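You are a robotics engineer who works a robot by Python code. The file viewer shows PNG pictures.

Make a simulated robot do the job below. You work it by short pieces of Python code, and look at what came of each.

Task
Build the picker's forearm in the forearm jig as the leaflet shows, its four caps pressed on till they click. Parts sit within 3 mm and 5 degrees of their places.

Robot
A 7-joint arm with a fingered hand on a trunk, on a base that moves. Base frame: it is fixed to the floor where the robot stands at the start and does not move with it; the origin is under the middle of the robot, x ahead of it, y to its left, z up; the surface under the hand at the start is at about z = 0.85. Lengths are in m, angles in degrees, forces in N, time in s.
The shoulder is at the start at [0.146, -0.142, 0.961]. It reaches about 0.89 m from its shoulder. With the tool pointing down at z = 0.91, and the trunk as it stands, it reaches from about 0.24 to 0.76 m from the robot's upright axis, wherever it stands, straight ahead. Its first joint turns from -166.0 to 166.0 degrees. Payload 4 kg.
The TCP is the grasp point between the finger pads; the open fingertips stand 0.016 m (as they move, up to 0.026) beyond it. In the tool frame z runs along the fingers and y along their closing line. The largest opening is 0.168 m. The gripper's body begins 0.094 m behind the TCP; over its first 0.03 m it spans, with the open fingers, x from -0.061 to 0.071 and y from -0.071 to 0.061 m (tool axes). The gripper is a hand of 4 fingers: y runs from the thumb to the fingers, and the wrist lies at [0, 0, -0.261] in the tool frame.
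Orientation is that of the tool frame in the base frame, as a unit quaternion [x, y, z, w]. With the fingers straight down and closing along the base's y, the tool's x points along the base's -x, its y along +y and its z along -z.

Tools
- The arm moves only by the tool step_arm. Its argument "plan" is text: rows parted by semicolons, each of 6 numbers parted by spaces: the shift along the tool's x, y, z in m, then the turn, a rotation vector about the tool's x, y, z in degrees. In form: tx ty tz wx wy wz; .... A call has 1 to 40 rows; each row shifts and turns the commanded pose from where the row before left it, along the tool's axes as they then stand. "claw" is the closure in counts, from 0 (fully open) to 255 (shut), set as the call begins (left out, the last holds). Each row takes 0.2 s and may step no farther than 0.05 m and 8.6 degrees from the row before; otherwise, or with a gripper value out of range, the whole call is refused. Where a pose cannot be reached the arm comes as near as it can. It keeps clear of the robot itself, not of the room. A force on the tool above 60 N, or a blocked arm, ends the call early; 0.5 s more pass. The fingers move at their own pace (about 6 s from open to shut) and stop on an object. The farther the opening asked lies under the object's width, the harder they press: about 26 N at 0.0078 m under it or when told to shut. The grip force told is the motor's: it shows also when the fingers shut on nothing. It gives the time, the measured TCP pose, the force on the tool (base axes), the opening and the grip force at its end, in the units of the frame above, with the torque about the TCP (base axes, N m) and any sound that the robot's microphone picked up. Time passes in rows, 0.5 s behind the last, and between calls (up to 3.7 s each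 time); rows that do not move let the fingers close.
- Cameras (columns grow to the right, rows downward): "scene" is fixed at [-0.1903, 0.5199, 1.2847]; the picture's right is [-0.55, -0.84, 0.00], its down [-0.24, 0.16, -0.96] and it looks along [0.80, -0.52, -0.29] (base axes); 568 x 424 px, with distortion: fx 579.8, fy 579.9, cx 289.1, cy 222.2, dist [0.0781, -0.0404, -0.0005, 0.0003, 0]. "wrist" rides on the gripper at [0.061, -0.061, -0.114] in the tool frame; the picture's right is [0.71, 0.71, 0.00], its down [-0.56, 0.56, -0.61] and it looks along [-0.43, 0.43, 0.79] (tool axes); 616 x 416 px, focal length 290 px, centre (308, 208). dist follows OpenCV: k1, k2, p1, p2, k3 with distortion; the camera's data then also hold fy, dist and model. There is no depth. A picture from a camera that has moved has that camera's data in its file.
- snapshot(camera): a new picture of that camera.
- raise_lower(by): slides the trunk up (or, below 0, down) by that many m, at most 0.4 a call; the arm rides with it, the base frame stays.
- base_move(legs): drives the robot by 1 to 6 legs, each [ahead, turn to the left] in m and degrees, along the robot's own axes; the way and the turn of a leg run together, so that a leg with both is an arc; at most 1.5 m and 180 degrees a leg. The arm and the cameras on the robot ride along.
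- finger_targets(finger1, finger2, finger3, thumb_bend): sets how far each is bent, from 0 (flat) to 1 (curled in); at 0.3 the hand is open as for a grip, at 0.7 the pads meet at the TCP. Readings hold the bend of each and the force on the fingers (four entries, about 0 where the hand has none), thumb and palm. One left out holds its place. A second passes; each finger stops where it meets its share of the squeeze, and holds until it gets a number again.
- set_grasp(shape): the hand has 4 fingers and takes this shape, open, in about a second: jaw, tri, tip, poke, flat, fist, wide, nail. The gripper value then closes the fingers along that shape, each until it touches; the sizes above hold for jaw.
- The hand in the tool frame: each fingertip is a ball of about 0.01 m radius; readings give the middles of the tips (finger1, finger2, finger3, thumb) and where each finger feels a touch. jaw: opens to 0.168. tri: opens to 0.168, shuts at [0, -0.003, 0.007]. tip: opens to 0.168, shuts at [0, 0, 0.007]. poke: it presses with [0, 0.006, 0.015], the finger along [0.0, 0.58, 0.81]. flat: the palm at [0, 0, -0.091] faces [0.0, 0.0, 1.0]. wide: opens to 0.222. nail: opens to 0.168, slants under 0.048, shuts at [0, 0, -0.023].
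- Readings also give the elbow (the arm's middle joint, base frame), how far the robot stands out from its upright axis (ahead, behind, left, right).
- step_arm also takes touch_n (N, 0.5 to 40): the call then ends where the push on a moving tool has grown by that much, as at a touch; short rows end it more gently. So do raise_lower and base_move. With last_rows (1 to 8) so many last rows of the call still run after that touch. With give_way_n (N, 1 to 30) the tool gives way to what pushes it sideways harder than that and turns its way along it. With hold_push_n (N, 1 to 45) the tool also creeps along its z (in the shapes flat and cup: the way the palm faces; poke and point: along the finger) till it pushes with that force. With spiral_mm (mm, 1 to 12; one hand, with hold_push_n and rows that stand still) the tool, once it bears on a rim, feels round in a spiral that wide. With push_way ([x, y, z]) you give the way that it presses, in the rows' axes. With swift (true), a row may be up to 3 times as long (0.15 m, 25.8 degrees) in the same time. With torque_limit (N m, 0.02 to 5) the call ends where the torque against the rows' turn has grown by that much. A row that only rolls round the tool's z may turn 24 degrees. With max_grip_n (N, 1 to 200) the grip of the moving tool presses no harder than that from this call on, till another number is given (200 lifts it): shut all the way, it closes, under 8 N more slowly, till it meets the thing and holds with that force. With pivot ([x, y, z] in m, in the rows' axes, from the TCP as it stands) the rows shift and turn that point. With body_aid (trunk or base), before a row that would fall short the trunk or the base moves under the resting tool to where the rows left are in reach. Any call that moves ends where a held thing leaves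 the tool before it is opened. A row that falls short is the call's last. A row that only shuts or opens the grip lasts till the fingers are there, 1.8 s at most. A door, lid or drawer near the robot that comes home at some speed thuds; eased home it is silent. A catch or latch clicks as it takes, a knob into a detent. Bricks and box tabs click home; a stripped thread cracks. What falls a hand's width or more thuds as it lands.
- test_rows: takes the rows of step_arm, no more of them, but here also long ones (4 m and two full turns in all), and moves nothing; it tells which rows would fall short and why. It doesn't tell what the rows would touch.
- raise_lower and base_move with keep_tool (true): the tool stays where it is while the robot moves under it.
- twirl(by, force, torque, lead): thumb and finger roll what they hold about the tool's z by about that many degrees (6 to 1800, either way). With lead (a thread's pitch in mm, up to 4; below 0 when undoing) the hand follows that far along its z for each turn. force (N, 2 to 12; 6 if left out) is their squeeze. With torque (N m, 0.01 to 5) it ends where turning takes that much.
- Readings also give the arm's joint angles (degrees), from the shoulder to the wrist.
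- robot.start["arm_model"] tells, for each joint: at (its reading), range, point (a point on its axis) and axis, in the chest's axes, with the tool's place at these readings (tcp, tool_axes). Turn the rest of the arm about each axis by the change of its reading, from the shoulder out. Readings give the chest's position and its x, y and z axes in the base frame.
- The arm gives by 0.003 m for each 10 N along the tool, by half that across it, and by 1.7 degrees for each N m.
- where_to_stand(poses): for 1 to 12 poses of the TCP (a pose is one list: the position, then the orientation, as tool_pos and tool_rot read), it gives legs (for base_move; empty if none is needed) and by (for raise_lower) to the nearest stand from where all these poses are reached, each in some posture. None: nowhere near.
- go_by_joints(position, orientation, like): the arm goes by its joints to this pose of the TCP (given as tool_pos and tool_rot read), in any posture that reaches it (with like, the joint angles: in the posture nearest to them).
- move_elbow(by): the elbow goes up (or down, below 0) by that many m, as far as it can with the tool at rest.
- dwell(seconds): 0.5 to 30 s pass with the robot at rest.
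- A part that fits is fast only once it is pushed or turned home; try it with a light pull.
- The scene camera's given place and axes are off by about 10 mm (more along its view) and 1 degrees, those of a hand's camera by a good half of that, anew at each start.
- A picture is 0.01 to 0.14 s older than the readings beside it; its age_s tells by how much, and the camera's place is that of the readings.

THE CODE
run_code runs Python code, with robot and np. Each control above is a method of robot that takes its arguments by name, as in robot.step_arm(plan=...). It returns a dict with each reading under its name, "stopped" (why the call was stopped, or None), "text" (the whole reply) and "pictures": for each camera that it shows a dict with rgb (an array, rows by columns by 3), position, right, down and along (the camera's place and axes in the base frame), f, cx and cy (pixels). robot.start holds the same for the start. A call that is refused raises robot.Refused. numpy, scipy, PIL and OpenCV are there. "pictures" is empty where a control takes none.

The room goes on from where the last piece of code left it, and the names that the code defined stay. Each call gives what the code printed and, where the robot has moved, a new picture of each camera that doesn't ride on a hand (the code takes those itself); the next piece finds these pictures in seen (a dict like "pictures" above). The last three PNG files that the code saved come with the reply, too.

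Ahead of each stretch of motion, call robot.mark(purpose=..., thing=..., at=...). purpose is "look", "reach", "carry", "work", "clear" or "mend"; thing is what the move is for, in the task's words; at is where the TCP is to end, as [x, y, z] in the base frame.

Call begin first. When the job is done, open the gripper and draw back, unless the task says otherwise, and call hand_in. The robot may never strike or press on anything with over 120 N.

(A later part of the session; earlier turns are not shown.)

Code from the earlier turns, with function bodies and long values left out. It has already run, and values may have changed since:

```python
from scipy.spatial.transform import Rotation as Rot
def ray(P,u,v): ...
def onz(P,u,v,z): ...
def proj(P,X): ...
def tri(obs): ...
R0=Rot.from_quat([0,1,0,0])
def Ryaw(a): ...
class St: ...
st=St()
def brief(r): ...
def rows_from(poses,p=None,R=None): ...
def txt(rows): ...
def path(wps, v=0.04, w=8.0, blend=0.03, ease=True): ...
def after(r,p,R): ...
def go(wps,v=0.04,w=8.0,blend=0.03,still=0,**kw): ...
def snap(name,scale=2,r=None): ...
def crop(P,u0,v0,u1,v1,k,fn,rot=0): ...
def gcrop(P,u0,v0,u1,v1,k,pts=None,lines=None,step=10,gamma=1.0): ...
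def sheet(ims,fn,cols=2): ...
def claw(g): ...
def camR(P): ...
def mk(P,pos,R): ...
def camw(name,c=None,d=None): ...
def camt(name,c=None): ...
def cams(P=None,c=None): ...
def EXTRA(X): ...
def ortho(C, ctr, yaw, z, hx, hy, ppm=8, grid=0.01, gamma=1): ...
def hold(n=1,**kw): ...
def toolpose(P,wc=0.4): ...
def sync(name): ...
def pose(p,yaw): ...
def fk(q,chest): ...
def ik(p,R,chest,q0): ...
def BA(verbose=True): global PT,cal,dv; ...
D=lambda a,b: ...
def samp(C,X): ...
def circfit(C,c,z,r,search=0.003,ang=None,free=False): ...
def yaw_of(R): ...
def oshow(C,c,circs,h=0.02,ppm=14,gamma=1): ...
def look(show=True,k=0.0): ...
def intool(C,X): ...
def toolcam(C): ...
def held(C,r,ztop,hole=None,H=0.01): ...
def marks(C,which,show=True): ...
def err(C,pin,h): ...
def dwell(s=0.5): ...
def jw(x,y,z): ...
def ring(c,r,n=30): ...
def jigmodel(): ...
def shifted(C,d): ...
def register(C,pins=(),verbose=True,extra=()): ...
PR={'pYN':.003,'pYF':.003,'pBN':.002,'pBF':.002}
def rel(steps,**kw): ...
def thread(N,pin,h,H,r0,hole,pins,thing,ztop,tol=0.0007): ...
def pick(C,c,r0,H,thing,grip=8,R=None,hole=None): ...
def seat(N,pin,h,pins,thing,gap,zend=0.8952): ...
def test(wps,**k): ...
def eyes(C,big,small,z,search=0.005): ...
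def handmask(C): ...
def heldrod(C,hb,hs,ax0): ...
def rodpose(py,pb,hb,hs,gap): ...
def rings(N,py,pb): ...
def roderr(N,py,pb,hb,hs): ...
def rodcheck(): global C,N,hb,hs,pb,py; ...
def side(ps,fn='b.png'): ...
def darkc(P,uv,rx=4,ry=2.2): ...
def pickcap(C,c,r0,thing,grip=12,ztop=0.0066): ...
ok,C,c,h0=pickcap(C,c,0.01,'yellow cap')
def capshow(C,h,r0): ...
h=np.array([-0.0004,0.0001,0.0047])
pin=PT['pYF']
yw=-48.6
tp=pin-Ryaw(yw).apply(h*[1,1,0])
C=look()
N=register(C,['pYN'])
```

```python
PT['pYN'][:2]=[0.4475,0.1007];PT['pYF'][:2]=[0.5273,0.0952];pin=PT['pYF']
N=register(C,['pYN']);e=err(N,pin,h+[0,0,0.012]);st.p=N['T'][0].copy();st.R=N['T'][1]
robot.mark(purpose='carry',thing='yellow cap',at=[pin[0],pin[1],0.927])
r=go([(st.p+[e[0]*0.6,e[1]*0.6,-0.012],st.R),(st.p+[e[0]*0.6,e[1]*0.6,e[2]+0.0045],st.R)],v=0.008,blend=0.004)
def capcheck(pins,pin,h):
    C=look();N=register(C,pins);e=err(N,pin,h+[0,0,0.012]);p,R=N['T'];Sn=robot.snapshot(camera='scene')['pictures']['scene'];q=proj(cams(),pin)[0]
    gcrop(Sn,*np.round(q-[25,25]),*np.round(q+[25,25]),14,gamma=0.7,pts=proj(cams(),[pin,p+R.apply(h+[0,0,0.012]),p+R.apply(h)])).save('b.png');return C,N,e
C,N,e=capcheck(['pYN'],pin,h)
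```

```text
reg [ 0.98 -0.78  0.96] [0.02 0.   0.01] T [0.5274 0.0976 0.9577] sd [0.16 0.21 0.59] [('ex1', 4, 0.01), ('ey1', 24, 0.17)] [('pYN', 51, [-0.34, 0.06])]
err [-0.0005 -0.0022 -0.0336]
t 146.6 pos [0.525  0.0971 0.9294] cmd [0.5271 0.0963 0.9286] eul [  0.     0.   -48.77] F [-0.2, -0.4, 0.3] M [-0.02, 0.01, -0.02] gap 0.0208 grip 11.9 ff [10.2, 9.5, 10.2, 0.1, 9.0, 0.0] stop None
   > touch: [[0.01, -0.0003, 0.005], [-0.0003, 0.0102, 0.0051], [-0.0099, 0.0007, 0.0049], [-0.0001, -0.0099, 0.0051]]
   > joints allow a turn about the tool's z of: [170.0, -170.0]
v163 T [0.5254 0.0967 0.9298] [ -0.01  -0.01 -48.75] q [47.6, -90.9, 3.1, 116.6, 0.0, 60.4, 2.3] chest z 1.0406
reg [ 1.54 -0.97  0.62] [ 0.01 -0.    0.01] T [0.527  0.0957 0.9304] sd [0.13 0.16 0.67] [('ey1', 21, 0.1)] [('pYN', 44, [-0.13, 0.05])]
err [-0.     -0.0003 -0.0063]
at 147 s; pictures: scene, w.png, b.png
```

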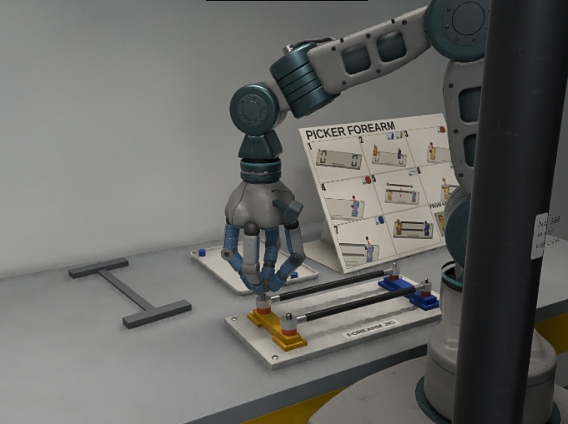

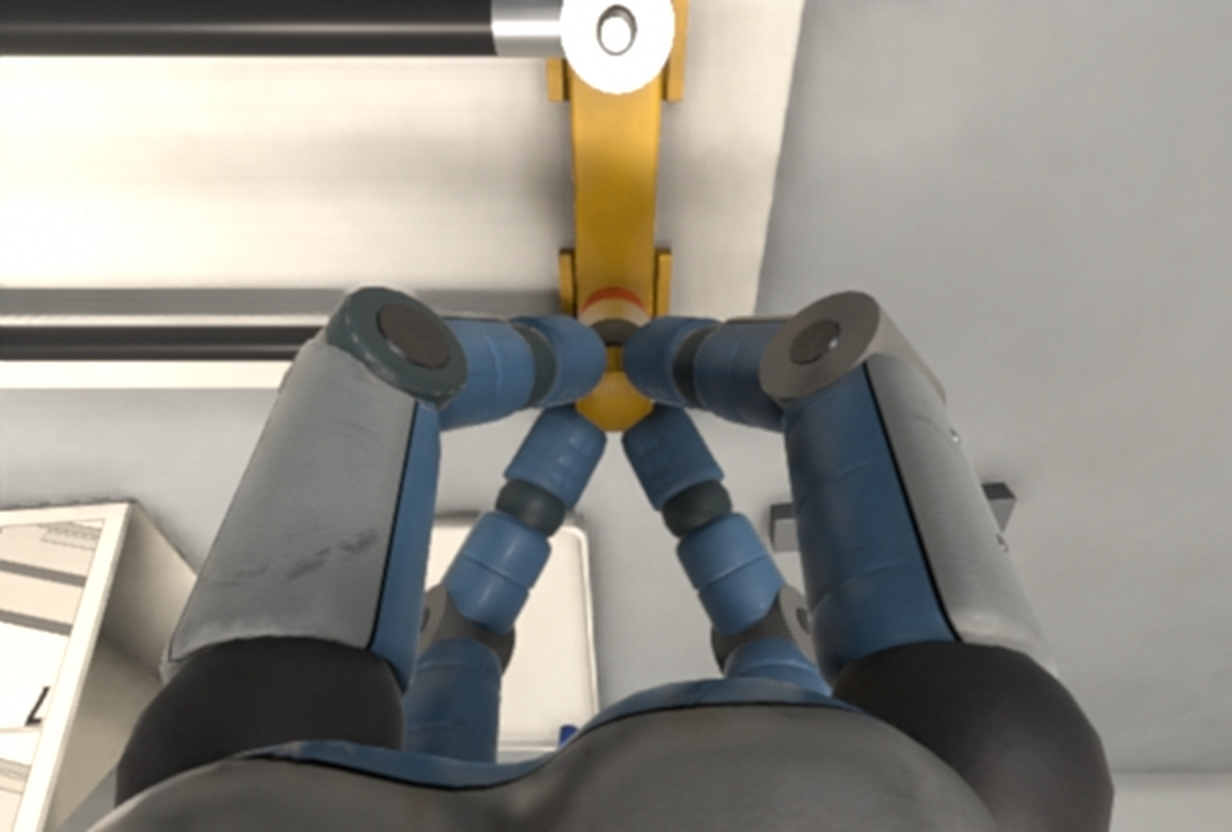

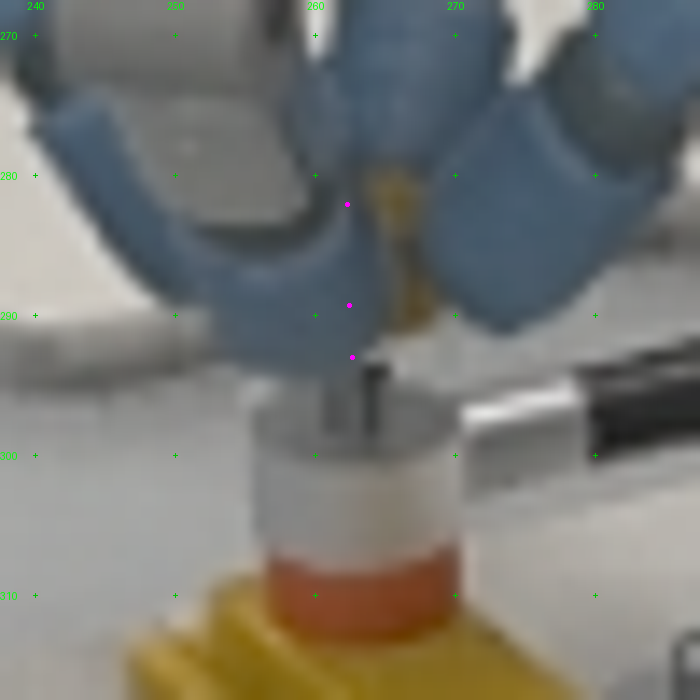

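```python
st.p=N['T'][0].copy()
robot.mark(purpose='work',thing='yellow cap',at=[pin[0],pin[1],0.916])
r=rel([[0,-0.0001,-0.003]]+[[0,0,-0.0015]]*8,touch_n=4)
C,N,e=capcheck(['pYN'],pin,h)
```

```text
t 149.1 pos [0.5272 0.0956 0.9169] cmd [0.5272 0.0956 0.9169] eul [  0.     0.   -48.77] F [0.0, 0.7, 1.2] M [0.0, -0.03, 0.0] gap 0.0215 grip 11.8 ff [10.1, 9.9, 10.1, 0.1, 8.8, 0.1] stop stopped in row 9: the force on the tool changed by as much as was asked; the commanded pose now lies on the row's line, as far along as the tool got
   > touch: [[0.0098, 0.0005, 0.0056], [-0.0001, 0.0098, 0.0051], [-0.01, 0.0, 0.005], [0.0005, -0.0108, 0.0054]]
   > joints allow a turn about the tool's z of: [170.0, -170.0]
   > stopped in row 9: the force on the tool changed by as much as was asked; the commanded pose now lies on the row's line, as far along as the tool got
v164 T [0.5262 0.0951 0.9174] [  0.05  -0.05 -48.79] q [47.6, -90.7, 4.2, 117.9, 0.0, 57.9, 2.3] chest z 1.0405
reg [0.83 0.3  0.77] [0.01 0.   0.  ] T [0.527  0.0954 0.9181] sd [0.12 0.15 0.62] [('ey1', 20, 0.08)] [('pYN', 59, [-0.09, 0.03])]
err [-0.0001 -0.      0.0059]
at 149 s; pictures: scene, w.png, b.png
```

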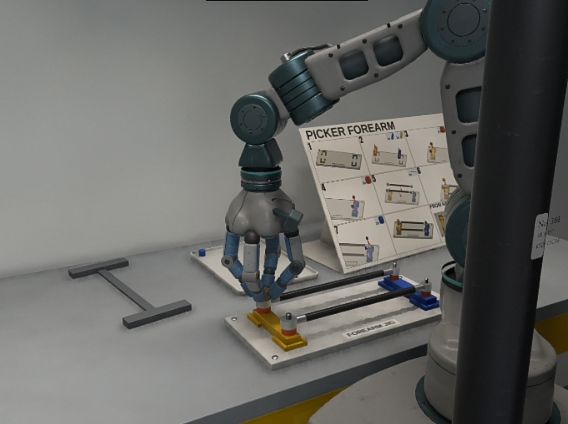

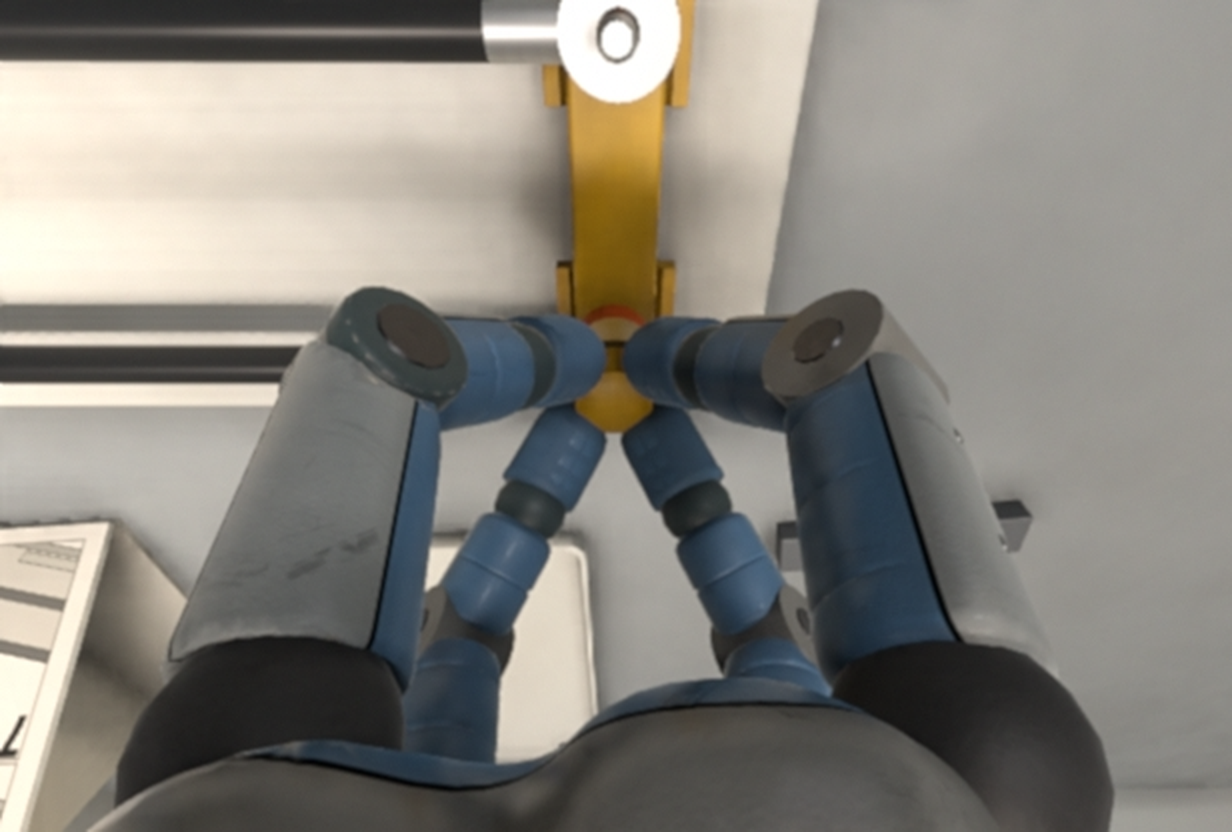

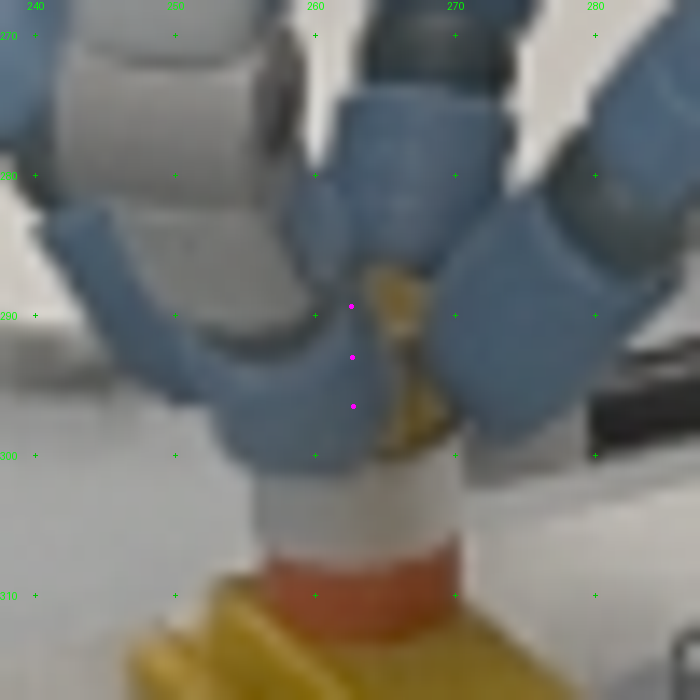

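```python
r=rel([[0,0,-0.0015]]*4+[[0,0,0]]*2);print(r['fingertips']);print(r.keys())
C,N,e=capcheck(['pYN'],pin,h)
```

```text
t 150.8 pos [0.5251 0.0954 0.9153] cmd [0.5272 0.0956 0.9109] eul [  0.21   0.09 -48.93] F [0.0, 0.6, 8.1] M [0.0, 0.0, -0.02] gap 0.0217 grip 12.0 ff [10.8, 11.0, 10.6, 0.1, 9.7, 0.1] stop None
   > mean force: [0.35, 0.42, 7.89]
   > touch: [[0.0099, -0.0006, 0.0049], [0.0008, 0.0102, 0.0053], [-0.0102, -0.0004, 0.005], [0.0006, -0.0102, 0.0056]]
   > joints allow a turn about the tool's z of: [170.0, -170.0]
   > heard: snap
[[0.0169, -0.0005, 0.0043], [-0.0003, 0.0157, 0.0046], [-0.0173, 0.0006, 0.0046], [-0.0001, -0.0171, 0.0039]]
dict_keys(['stopped', 'text', 't', 'tool_pos', 'tool_rot', 'ft_force', 'mean force', 'moment', 'finger_gap', 'grip_force', 'shape', 'bend', 'finger forces', 'fingertips', 'touch', 'joint angles', 'elbow', "joints allow a turn about the tool's z of", 'trunk travel left (down, up)', 'robot x, y, heading', 'stands out', 'chest position', 'chest axes', 'heard', 'pictures'])
v165 T [0.5258 0.0956 0.915 ] [  0.29   0.04 -48.82] q [47.7, -90.8, 4.3, 118.3, 0.0, 57.3, 2.2] chest z 1.0406
reg [ 1.11 -0.13  0.98] [0.01 0.   0.01] T [0.5269 0.0955 0.916 ] sd [0.12 0.16 0.62] [('ey1', 19, 0.09)] [('pYN', 60, [-0.12, 0.03])]
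err [ 0.     -0.0001  0.0081]
at 151 s; pictures: scene, w.png, b.png
```

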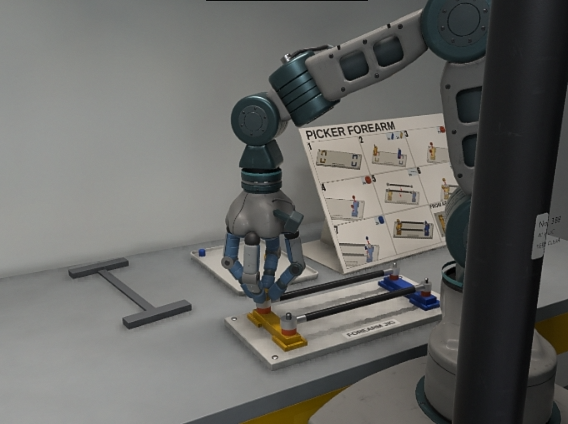

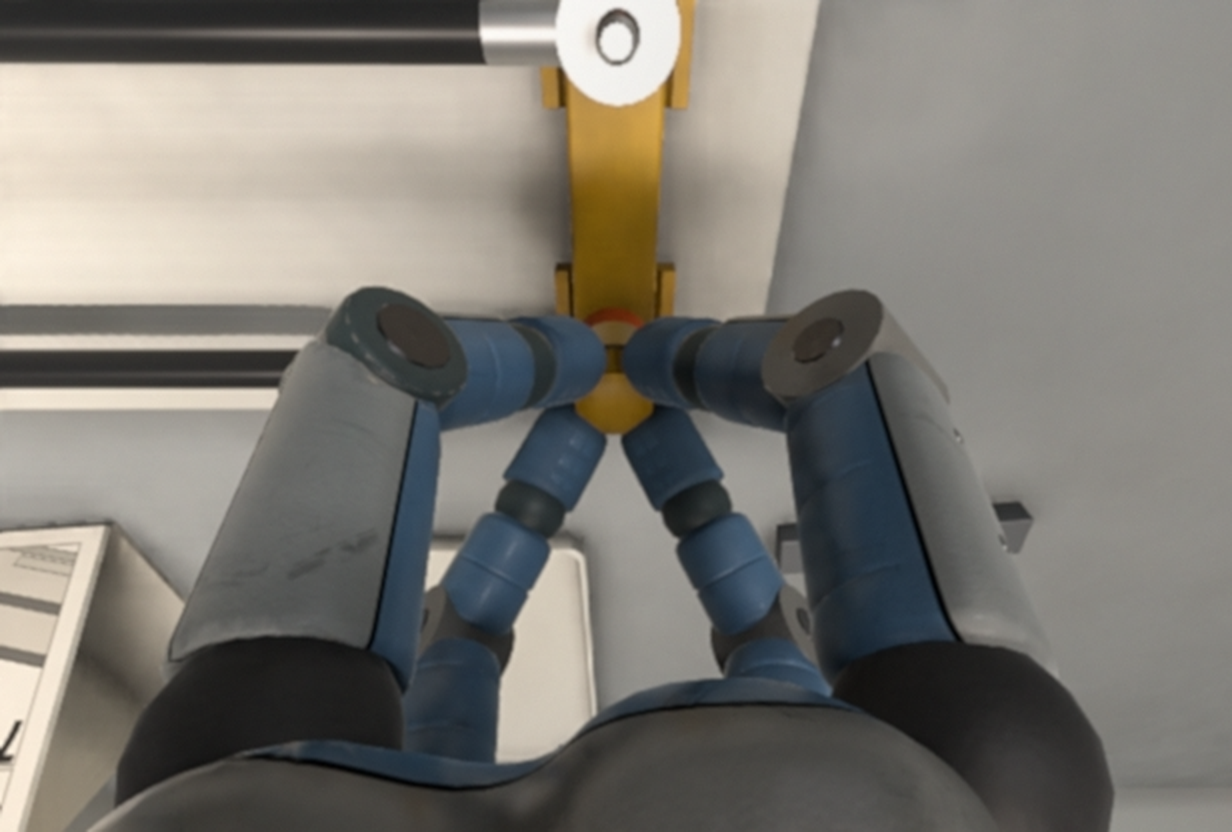

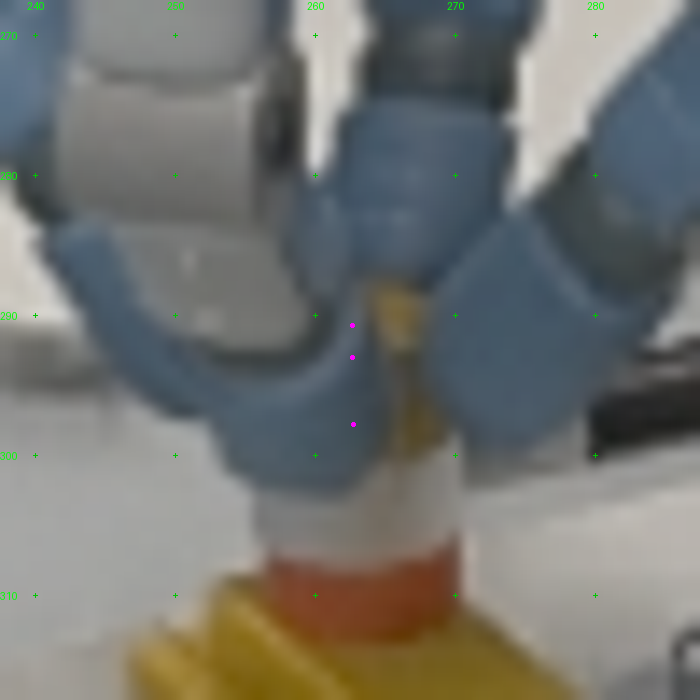

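```python
Sa=robot.snapshot(camera='scene')['pictures']['scene'];Ca=C
r=rel([[0,0,0.004],[0,0,0.003],[0,0,0],[0,0,0]])
C=look(0);Sb=robot.snapshot(camera='scene')['pictures']['scene']
sheet([gcrop(Sa,238,280,308,340,10,gamma=0.7),gcrop(Sb,238,280,308,340,10,gamma=0.7),gcrop(Ca,273,125,343,185,10,gamma=0.7),gcrop(C,273,125,343,185,10,gamma=0.7)],'a.png')
```

```text
t 152.1 pos [0.5251 0.0969 0.9171] cmd [0.5272 0.0956 0.9179] eul [  0.     0.   -48.77] F [-0.8, -0.1, -1.5] M [-0.02, 0.02, 0.0] gap 0.0209 grip 11.8 ff [9.9, 9.8, 9.4, 0.0, 8.8, 0.0] stop None
   > mean force: [-0.79, 0.19, -1.47]
   > touch: [[0.0102, 0.0003, 0.0052], [-0.0001, 0.0099, 0.0048], [-0.0098, 0.0001, 0.0047], [-0.0005, -0.0102, 0.0043]]
   > joints allow a turn about the tool's z of: [170.0, -170.0]
v166 T [0.5256 0.0963 0.9169] [  0.01   0.04 -48.72] q [47.5, -90.7, 4.1, 118.0, 0.0, 57.9, 2.3] chest z 1.0406
at 152 s; pictures: scene, a.png
```

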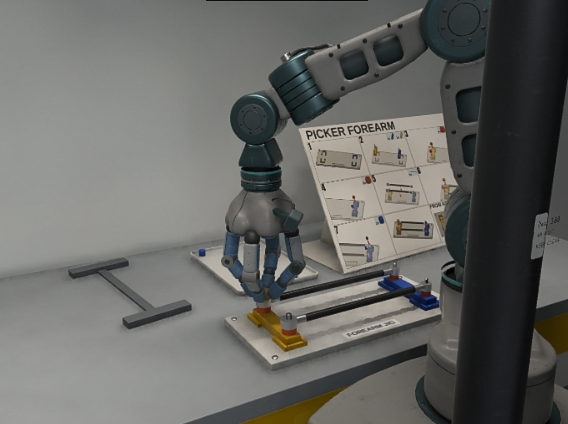

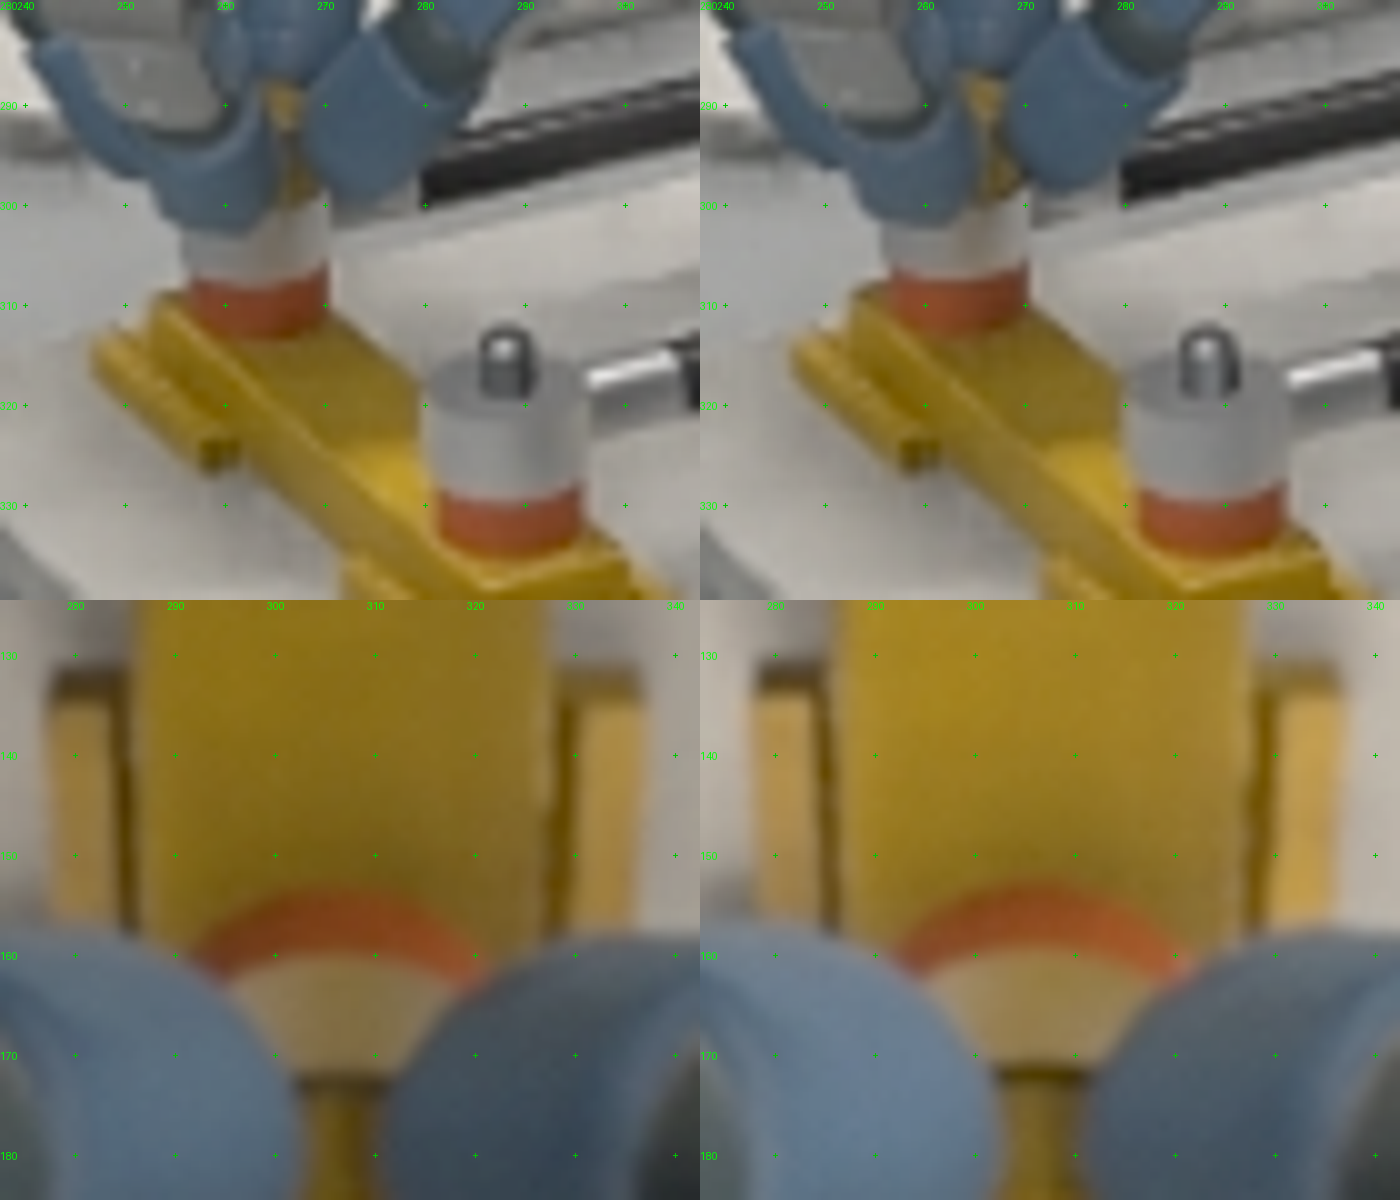

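```python
robot.mark(purpose='clear',thing='yellow cap',at=[pin[0],pin[1],0.95])
r=rel([[0,0,-0.0012]]);r=hold(1,claw=claw(0.030))
C=look(0);N=register(C,['pYN']);NC1=N;gcrop(C,230,130,390,260,6,gamma=0.8).save('b.png')
st.p=(st.p+N['T'][0])/2;st.R=st.R*Rot.from_rotvec(0.5*(st.R.inv()*N['T'][1]).as_rotvec())
Y=np.array([0.7666,-0.060,0.865])
wps=[([st.p[0],st.p[1],0.955],st.R),([Y[0]-0.02,Y[1]+0.03,0.925],Ryaw(-48.6)),([Y[0],Y[1],0.908],Ryaw(-48.6)),([Y[0],Y[1],0.89],Ryaw(-48.6))]
robot.mark(purpose='reach',thing='yellow cap',at=[Y[0],Y[1],0.89])
r=go(wps,v=0.03)
C=look(k=0.5);c,rr,n=circfit(C,Y,0.865,0.01,search=0.005,free=True);print(c,rr,n,intool(C,c))
oshow(C,c,[(c,rr),(c-[0,0,0.012],rr)],h=0.04,ppm=10).save('a.png')
```

```text
t 152.8 pos [0.5266 0.0951 0.9158] cmd [0.5272 0.0956 0.9167] eul [  0.1    0.05 -48.77] F [0.2, 1.7, -0.8] M [-0.02, -0.01, 0.06] gap 0.0209 grip 11.9 ff [10.6, 10.1, 9.6, 0.0, 8.6, 0.0] stop None
   > touch: [[0.0101, 0.0006, 0.0059], [0.0001, 0.0096, 0.005], [-0.0092, 0.0001, 0.0052], [-0.0005, -0.0098, 0.0049]]
   > joints allow a turn about the tool's z of: [170.0, -170.0]
t 154.1 pos [0.5264 0.0942 0.9171] cmd [0.5272 0.0956 0.9167] eul [  0.05  -0.1  -48.93] F [0.2, 0.3, 0.1] M [-0.01, 0.01, -0.02] gap 0.03 grip 0.0 ff [0.0, 0.0, 0.0, 0.0, 0.0, 0.1] stop None
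   > mean force: [0.0, 0.63, 0.32]
   > joints allow a turn about the tool's z of: [170.0, -170.0]
v167 T [0.526  0.0942 0.9161] [  0.03  -0.07 -48.85] q [47.6, -90.6, 4.1, 118.2, 0.0, 57.7, 2.1] chest z 1.0406
reg [0.86 0.25 0.22] [ 0. -0.  0.] T [0.5269 0.0944 0.9163] sd [0.12 0.15 0.58] [('ey1', 19, 0.01)] [('pYN', 60, [-0.01, 0.03])]
t 157.0 pos [ 0.765  -0.0591  0.8892] cmd [ 0.7666 -0.06    0.89  ] eul [  0.06   0.15 -48.77] F [0.8, -0.5, 0.3] M [0.03, 0.01, -0.02] gap 0.0302 grip 0.1 ff [0.0, 0.0, 0.0, 0.1, 0.0, 0.0] stop None
   > joints allow a turn about the tool's z of: [210.0, -140.0]
v168 T [ 0.7662 -0.0593  0.8888] [  0.11   0.09 -48.7 ] q [43.4, -49.7, 37.0, 75.8, -0.1, 67.2, -34.5] chest z 1.0413
[ 0.7671 -0.0595  0.865 ] 0.010006875693068481 37 [-0.0008  0.0005  0.0238]
at 157 s; pictures: scene, b.png, w.png, a.png
```

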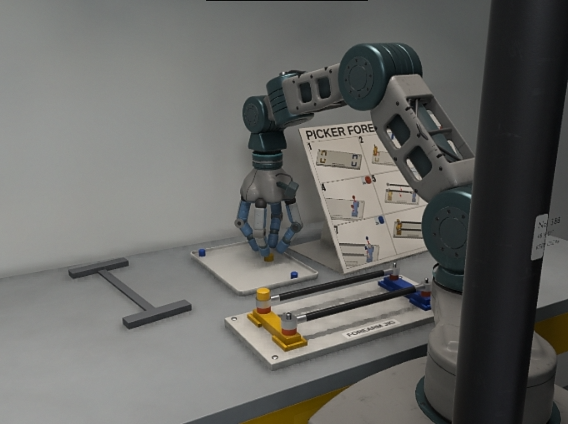

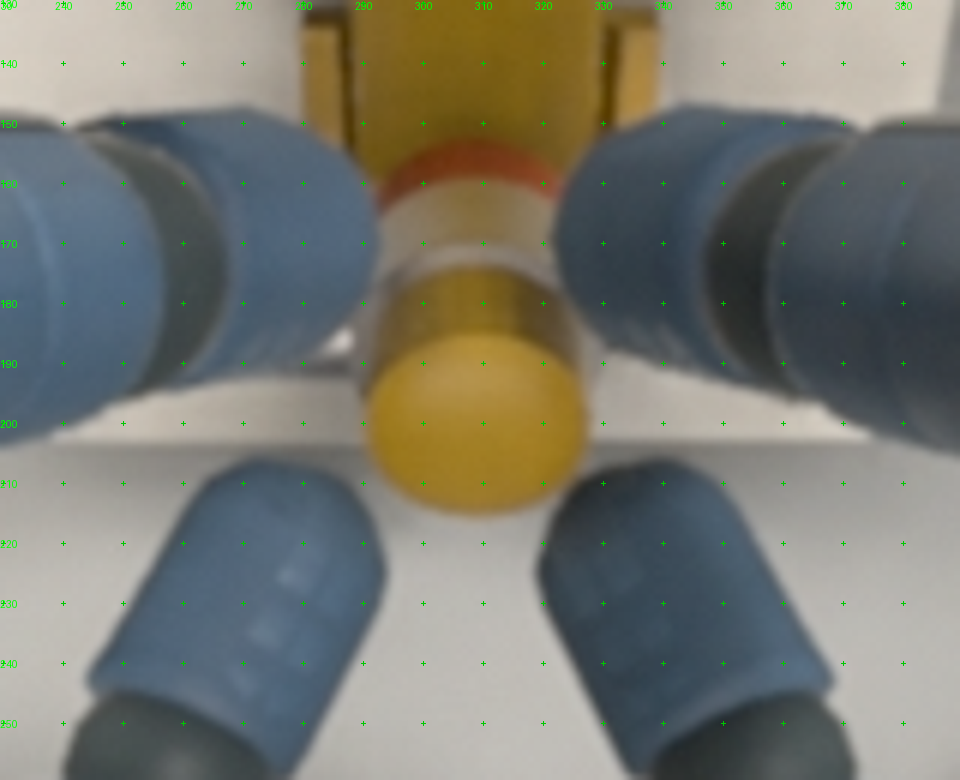

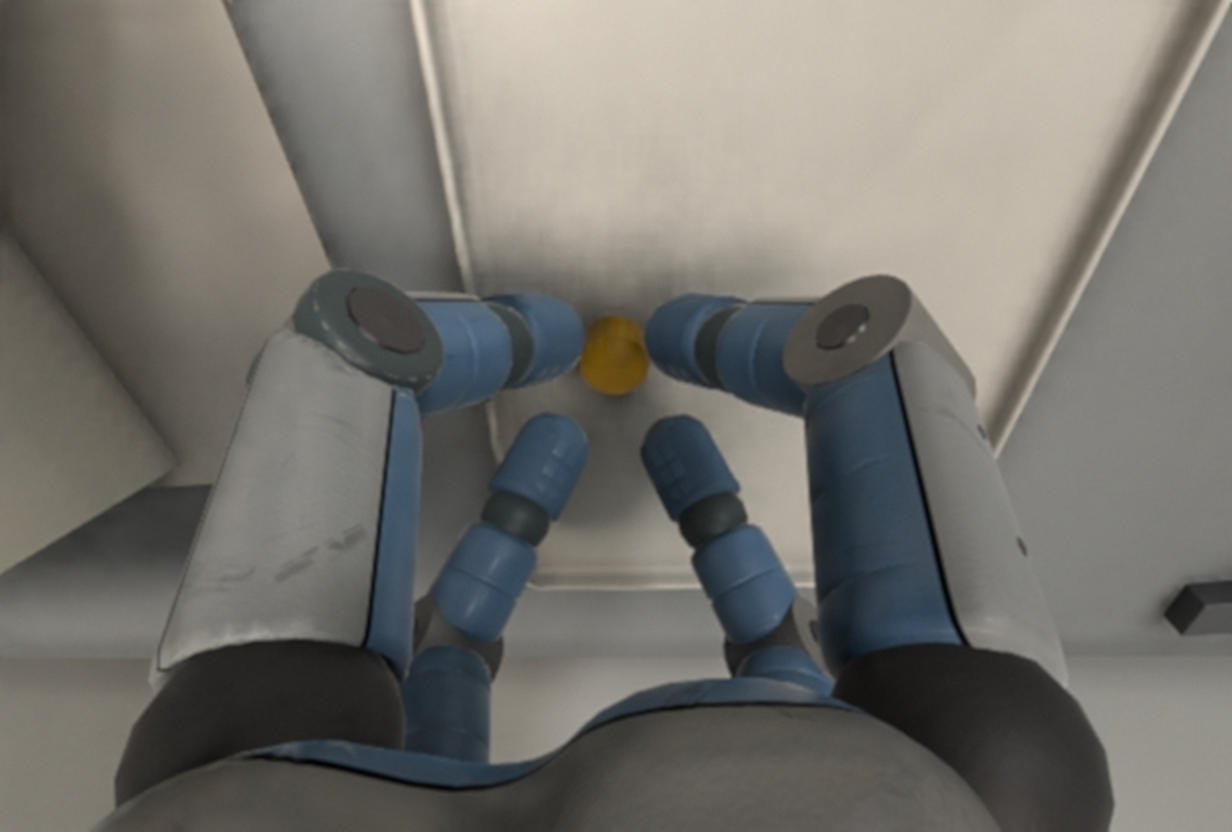

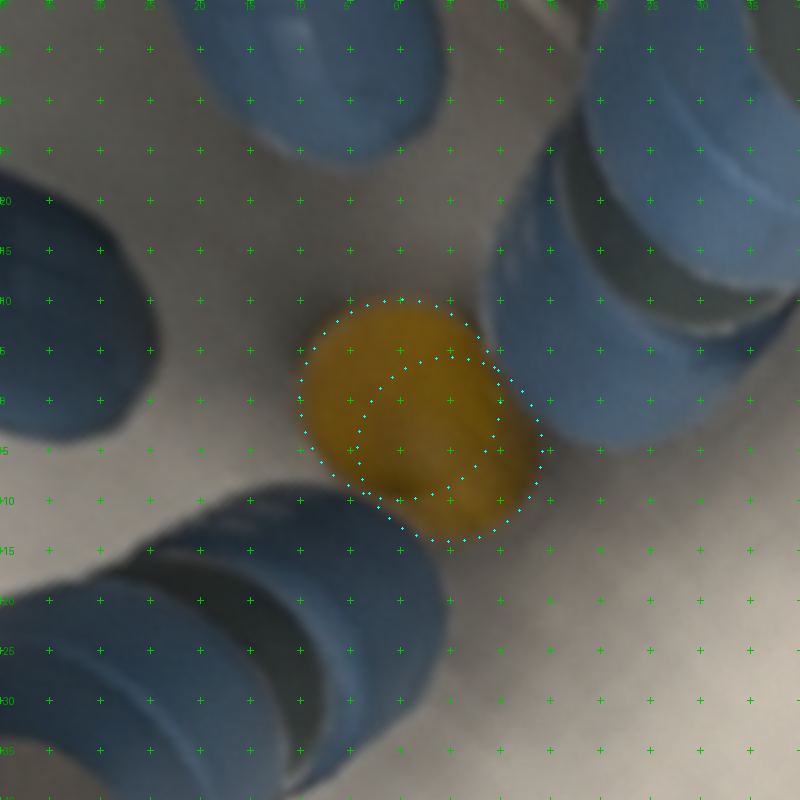

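```python
ok,C,c,h0=pickcap(C,c,0.01,'yellow cap')
ff=st.last['finger forces']
if ok and min(ff[0],ff[1],ff[2],ff[4])>6:
    T=np.array(st.last['touch'],float);print(T.mean(0))
    h=np.array([-0.0002,0.0001,T[:,2].mean()-0.0004])
    pin=PT['pYN'];yw=-48.6;tp=pin-Ryaw(yw).apply(h*[1,1,0]);tp[2]=0.953
    st.p=(st.p+C['T'][0])/2;st.R=st.R*Rot.from_rotvec(0.5*(st.R.inv()*C['T'][1]).as_rotvec())
    robot.mark(purpose='carry',thing='yellow cap',at=tp.tolist())
    r=go([([st.p[0],st.p[1]+0.003,0.915],st.R),([0.72,-0.01,0.94],Ryaw(yw)),([tp[0]+0.012,tp[1]-0.004,0.967],Ryaw(yw)),(tp,Ryaw(yw))],v=0.03,still=1)
    C=look();N=register(C,[]);print(circfit(N,pin,0.8994,0.012,free=True))
    sheet([capshow(C,h,0.01),oshow(N,pin,[(pin,0.003),(pin-[0,0,0.008],0.012)])],'a.png',2);e=err(N,pin,h+[0,0,0.012])
```

```text
t 158.2 pos [ 0.7658 -0.0599  0.8726] cmd [ 0.7667 -0.0594  0.8716] eul [  0.05  -0.1  -49.03] F [0.4, -0.1, 0.6] M [0.03, 0.0, -0.03] gap 0.0302 grip 0.1 ff [0.0, 0.1, 0.0, 0.0, 0.1, 0.0] stop None
   > joints allow a turn about the tool's z of: [210.0, -140.0]
v169 T [ 0.7655 -0.0595  0.8722] [  0.03  -0.07 -48.85] q [43.7, -50.2, 38.2, 77.2, 0.0, 64.5, -34.4] chest z 1.0412
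[ 0.7669 -0.0603  0.865 ] 0.010170311684039932 53 [-0.0015  0.0006  0.0072]
held outer [ 0.0012  0.0002 -0.0066] r 0.0101 n 53
t 159.4 pos [ 0.7656 -0.0599  0.8727] cmd [ 0.7667 -0.0594  0.8716] eul [ -0.05   0.1  -48.93] F [0.1, 0.7, -0.3] M [-0.02, -0.03, 0.02] gap 0.0203 grip 12.5 ff [10.8, 9.6, 10.0, 0.0, 9.4, 0.1] stop None
   > mean force: [-0.21, -0.21, -0.17]
   > touch: [[0.0084, 0.0002, 0.0059], [-0.0006, 0.0099, 0.0049], [-0.0106, 0.0002, 0.0061], [0.0004, -0.0102, 0.005]]
   > joints allow a turn about the tool's z of: [210.0, -140.0]
[[0.0148, 0.0006, 0.0057], [0.0004, 0.0181, 0.0061], [-0.0183, 0.0, 0.0058], [0.0, -0.0173, 0.0046]]
v170 T [ 0.7653 -0.0595  0.8723] [ -0.01   0.02 -48.8 ] q [43.7, -50.2, 38.2, 77.3, 0.0, 64.5, -34.4] chest z 1.0412
held outer [ 0.0032  0.0009 -0.0066] r 0.0091 n 25
[-0.0006  0.      0.0055]
t 162.8 pos [0.4455 0.1006 0.9536] cmd [0.4473 0.1008 0.953 ] eul [  0.     0.   -48.93] F [0.2, 0.0, 1.1] M [0.02, 0.02, 0.01] gap 0.0191 grip 12.6 ff [10.8, 9.1, 10.0, 0.0, 8.4, 0.0] stop None
   > touch: [[0.0084, -0.0003, 0.0064], [-0.0001, 0.0101, 0.0062], [-0.0109, 0.0, 0.006], [0.0003, -0.0104, 0.0057]]
   > joints allow a turn about the tool's z of: [160.0, -180.0]
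v171 T [0.4451 0.1008 0.9538] [  0.    -0.08 -48.8 ] q [46.9, -103.1, -9.6, 125.3, 0.1, 64.3, 15.1] chest z 1.0419
reg [ 0.62 -0.83  0.34] [ 0.01  0.02 -0.04] T [0.4458 0.0999 0.9541] sd [0.18 0.2  0.39] [('ey1', 12, 0.23), ('s1-1', 14, -0.14), ('ex-1', 51, -0.42), ('s-11', 27, 0.14)] []
(array([0.4475, 0.1003, 0.8994]), np.float64(0.011814675371332722), 36)
err [ 0.0015  0.0009 -0.0297]
at 163 s; pictures: scene, w.png, a.png
```

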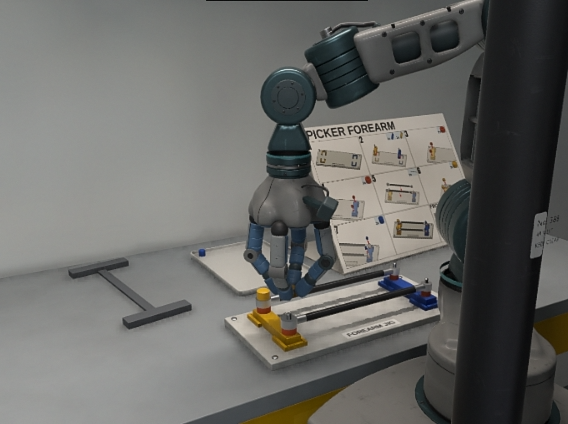

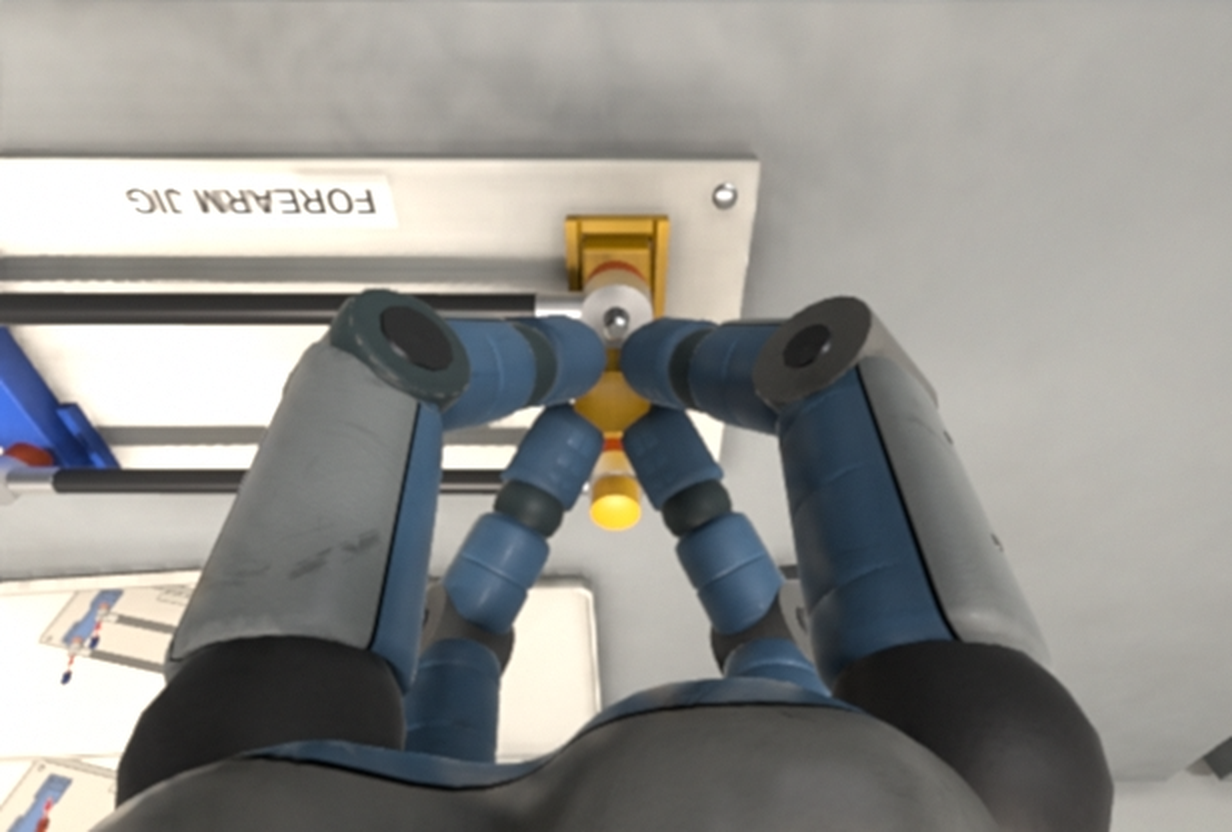

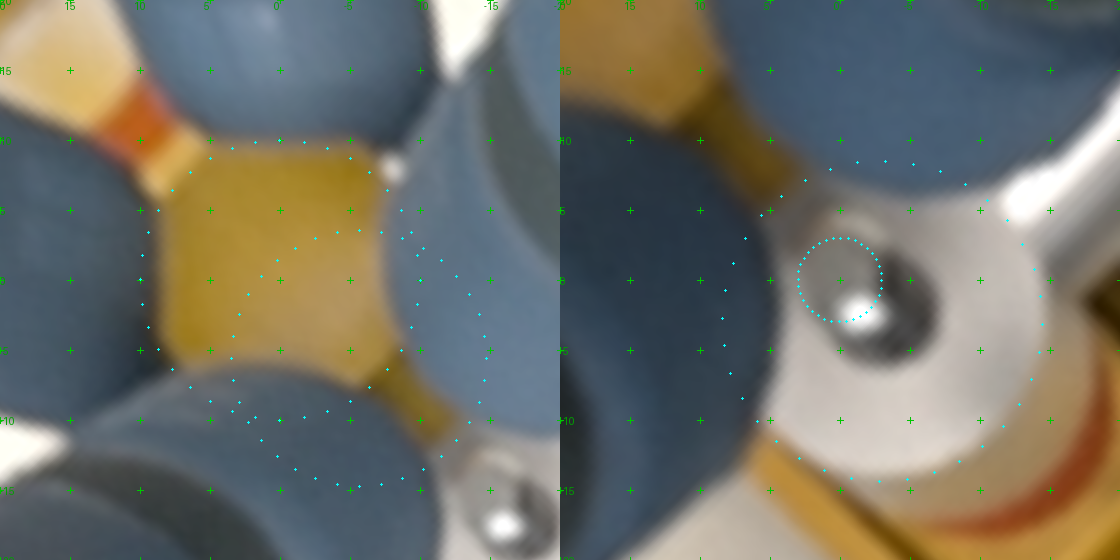

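```python
h=np.array([-0.0011,0,0.0057]);PT['pYN'][:2]=[0.4476,0.1004];pin=PT['pYN']
e=err(N,pin,h+[0,0,0.012]);st.p=N['T'][0].copy();st.R=N['T'][1]
robot.mark(purpose='carry',thing='yellow cap',at=[pin[0],pin[1],0.928])
r=go([(st.p+[e[0]*0.6,e[1]*0.6,-0.011],st.R),(st.p+[e[0]*0.6,e[1]*0.6,e[2]+0.004],st.R)],v=0.008,blend=0.004)
C,N,e=capcheck([],pin,h)
```

```text
err [ 0.0011  0.0013 -0.0291]
t 164.0 pos [0.4468 0.1014 0.9298] cmd [0.4464 0.1007 0.9291] eul [ -0.05   0.1  -48.93] F [0.1, 0.6, -0.2] M [0.01, 0.03, 0.0] gap 0.0189 grip 11.7 ff [10.2, 9.2, 10.4, 0.1, 8.5, 0.1] stop None
   > touch: [[0.0094, -0.0004, 0.0067], [-0.0001, 0.01, 0.0061], [-0.0108, -0.0007, 0.006], [-0.0002, -0.0101, 0.006]]
   > joints allow a turn about the tool's z of: [160.0, -180.0]
v172 T [0.4467 0.1014 0.9302] [  0.08   0.   -48.82] q [46.8, -102.6, -7.3, 128.0, 0.0, 59.3, 14.9] chest z 1.0419
reg [ 1.6  -0.26 -1.49] [0.03 0.02 0.03] T [0.4483 0.1011 0.9287] sd [0.18 0.19 0.46] [('ex1', 10, -0.2), ('ey1', 11, 0.38), ('ex-1', 46, -0.18), ('s-11', 27, 0.31)] []
err [-0.0014  0.0001 -0.0036]
at 164 s; pictures: scene, w.png, b.png
```

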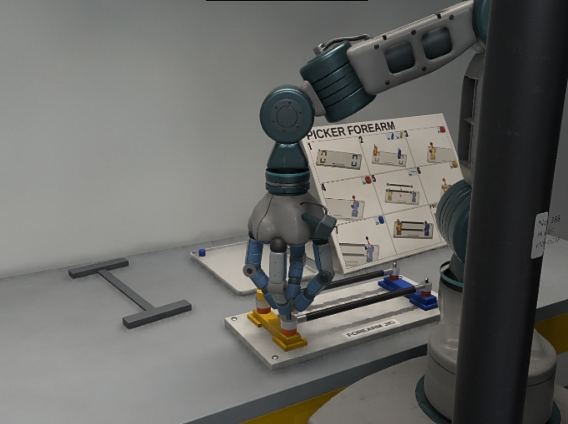

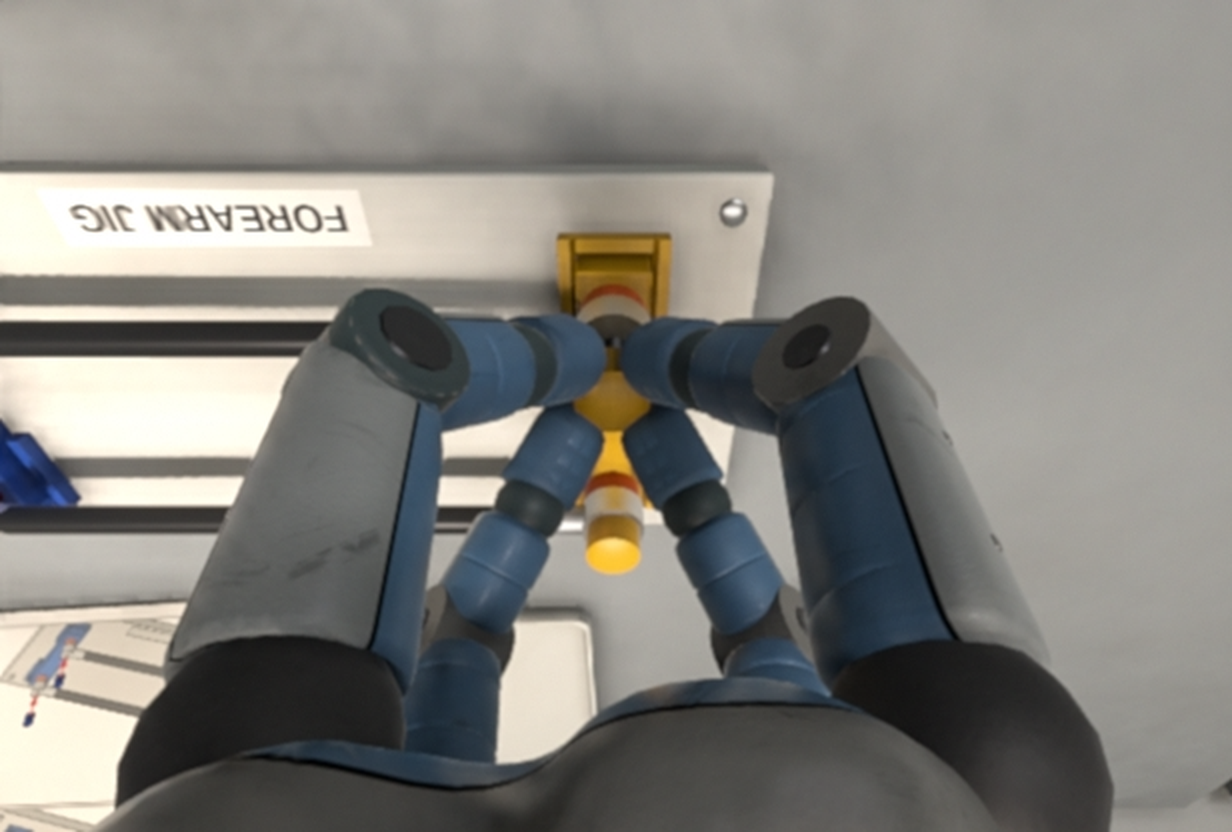

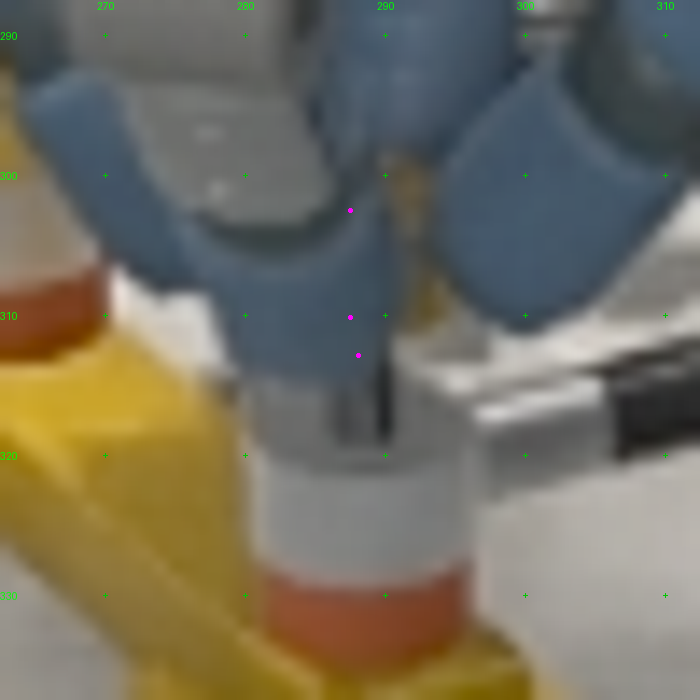

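```python
PT['cYF']=circfit(NC1,PT['pYF'],0.9116,0.01,free=True)[0];PR['cYF']=0.01;print(PT['cYF'])
N=register(C,['cYF']);e=err(N,pin,h+[0,0,0.012])
def align(pins,pin,h,e,tol=0.0007,tries=2):
    C=N=None
    for i in range(tries):
        if np.hypot(*e[:2])<tol: break
        rel([[e[0]*0.45,e[1]*0.45,min(0,e[2]+0.003)]]);C,N,e=capcheck(pins,pin,h)
    return np.hypot(*e[:2])<tol,e
def feed(pins,pin,h,e,thing):
    robot.mark(purpose='work',thing=thing,at=[pin[0],pin[1],0.917])
    n=int(np.ceil((0.0085-e[2])/0.0015));r=rel([[0,0,(e[2]-0.0085)/n]]*n,touch_n=4);return capcheck(pins,pin,h)
ok,e=align(['cYF'],pin,h,e)
if ok: C,N,e=feed(['cYF'],pin,h,e,'yellow cap')
```

```text
[0.5275 0.0955 0.9116]
reg [ 1.5  -0.33 -1.1 ] [0.04 0.03 0.03] T [0.4482 0.1011 0.9291] sd [0.17 0.15 0.36] [('ex1', 9, -0.34), ('ey1', 11, 0.32), ('ex-1', 46, -0.17), ('s-11', 27, 0.27)] [('cYF', 36, [0.3, 0.38])]
err [-0.0013  0.0001 -0.004 ]
t 164.7 pos [0.4468 0.1019 0.9292] cmd [0.4458 0.1008 0.9281] eul [ -0.05   0.1  -48.93] F [-0.7, 0.3, 0.7] M [0.02, 0.01, -0.02] gap 0.019 grip 12.2 ff [10.3, 9.3, 10.4, 0.0, 8.5, 0.0] stop None
   > touch: [[0.0084, -0.0005, 0.0058], [-0.0007, 0.0099, 0.0057], [-0.0111, -0.0003, 0.0056], [0.0005, -0.0104, 0.0061]]
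   > joints allow a turn about the tool's z of: [160.0, -180.0]
v173 T [0.4459 0.1018 0.929 ] [  0.     0.06 -48.84] q [46.7, -102.8, -7.2, 128.2, 0.0, 59.0, 15.1] chest z 1.0419
reg [ 1.8  -0.23 -1.29] [0.06 0.04 0.06] T [0.4477 0.1016 0.9277] sd [0.18 0.16 0.41] [('ex1', 10, -0.42), ('ey1', 10, 0.28), ('ex-1', 46, -0.4), ('s-11', 27, 0.36)] [('cYF', 40, [0.15, 0.78])]
err [-0.0008 -0.0004 -0.0026]
t 165.4 pos [0.4471 0.1001 0.929 ] cmd [0.4455 0.1006 0.9281] eul [  0.     0.   -48.77] F [0.2, -0.8, 0.6] M [-0.04, -0.01, -0.02] gap 0.019 grip 11.8 ff [10.5, 9.2, 10.5, 0.0, 8.5, 0.1] stop None
   > touch: [[0.0087, -0.0002, 0.0064], [-0.0004, 0.0101, 0.0068], [-0.0111, -0.0002, 0.0058], [0.0004, -0.0099, 0.0056]]
   > joints allow a turn about the tool's z of: [160.0, -180.0]
v174 T [0.447  0.0997 0.9294] [  0.01  -0.01 -48.77] q [46.9, -102.7, -7.3, 128.3, 0.0, 59.0, 14.8] chest z 1.0419
reg [ 0.49  0.44 -0.84] [-0.01  0.    0.04] T [0.4475 0.1002 0.9286] sd [0.18 0.14 0.4 ] [('ey1', 11, 0.19), ('ex-1', 46, -0.14), ('s-11', 27, 0.34)] [('cYF', 38, [0.18, -0.15])]
err [-0.0006  0.0011 -0.0035]
at 165 s; pictures: scene, w.png, b.png
```

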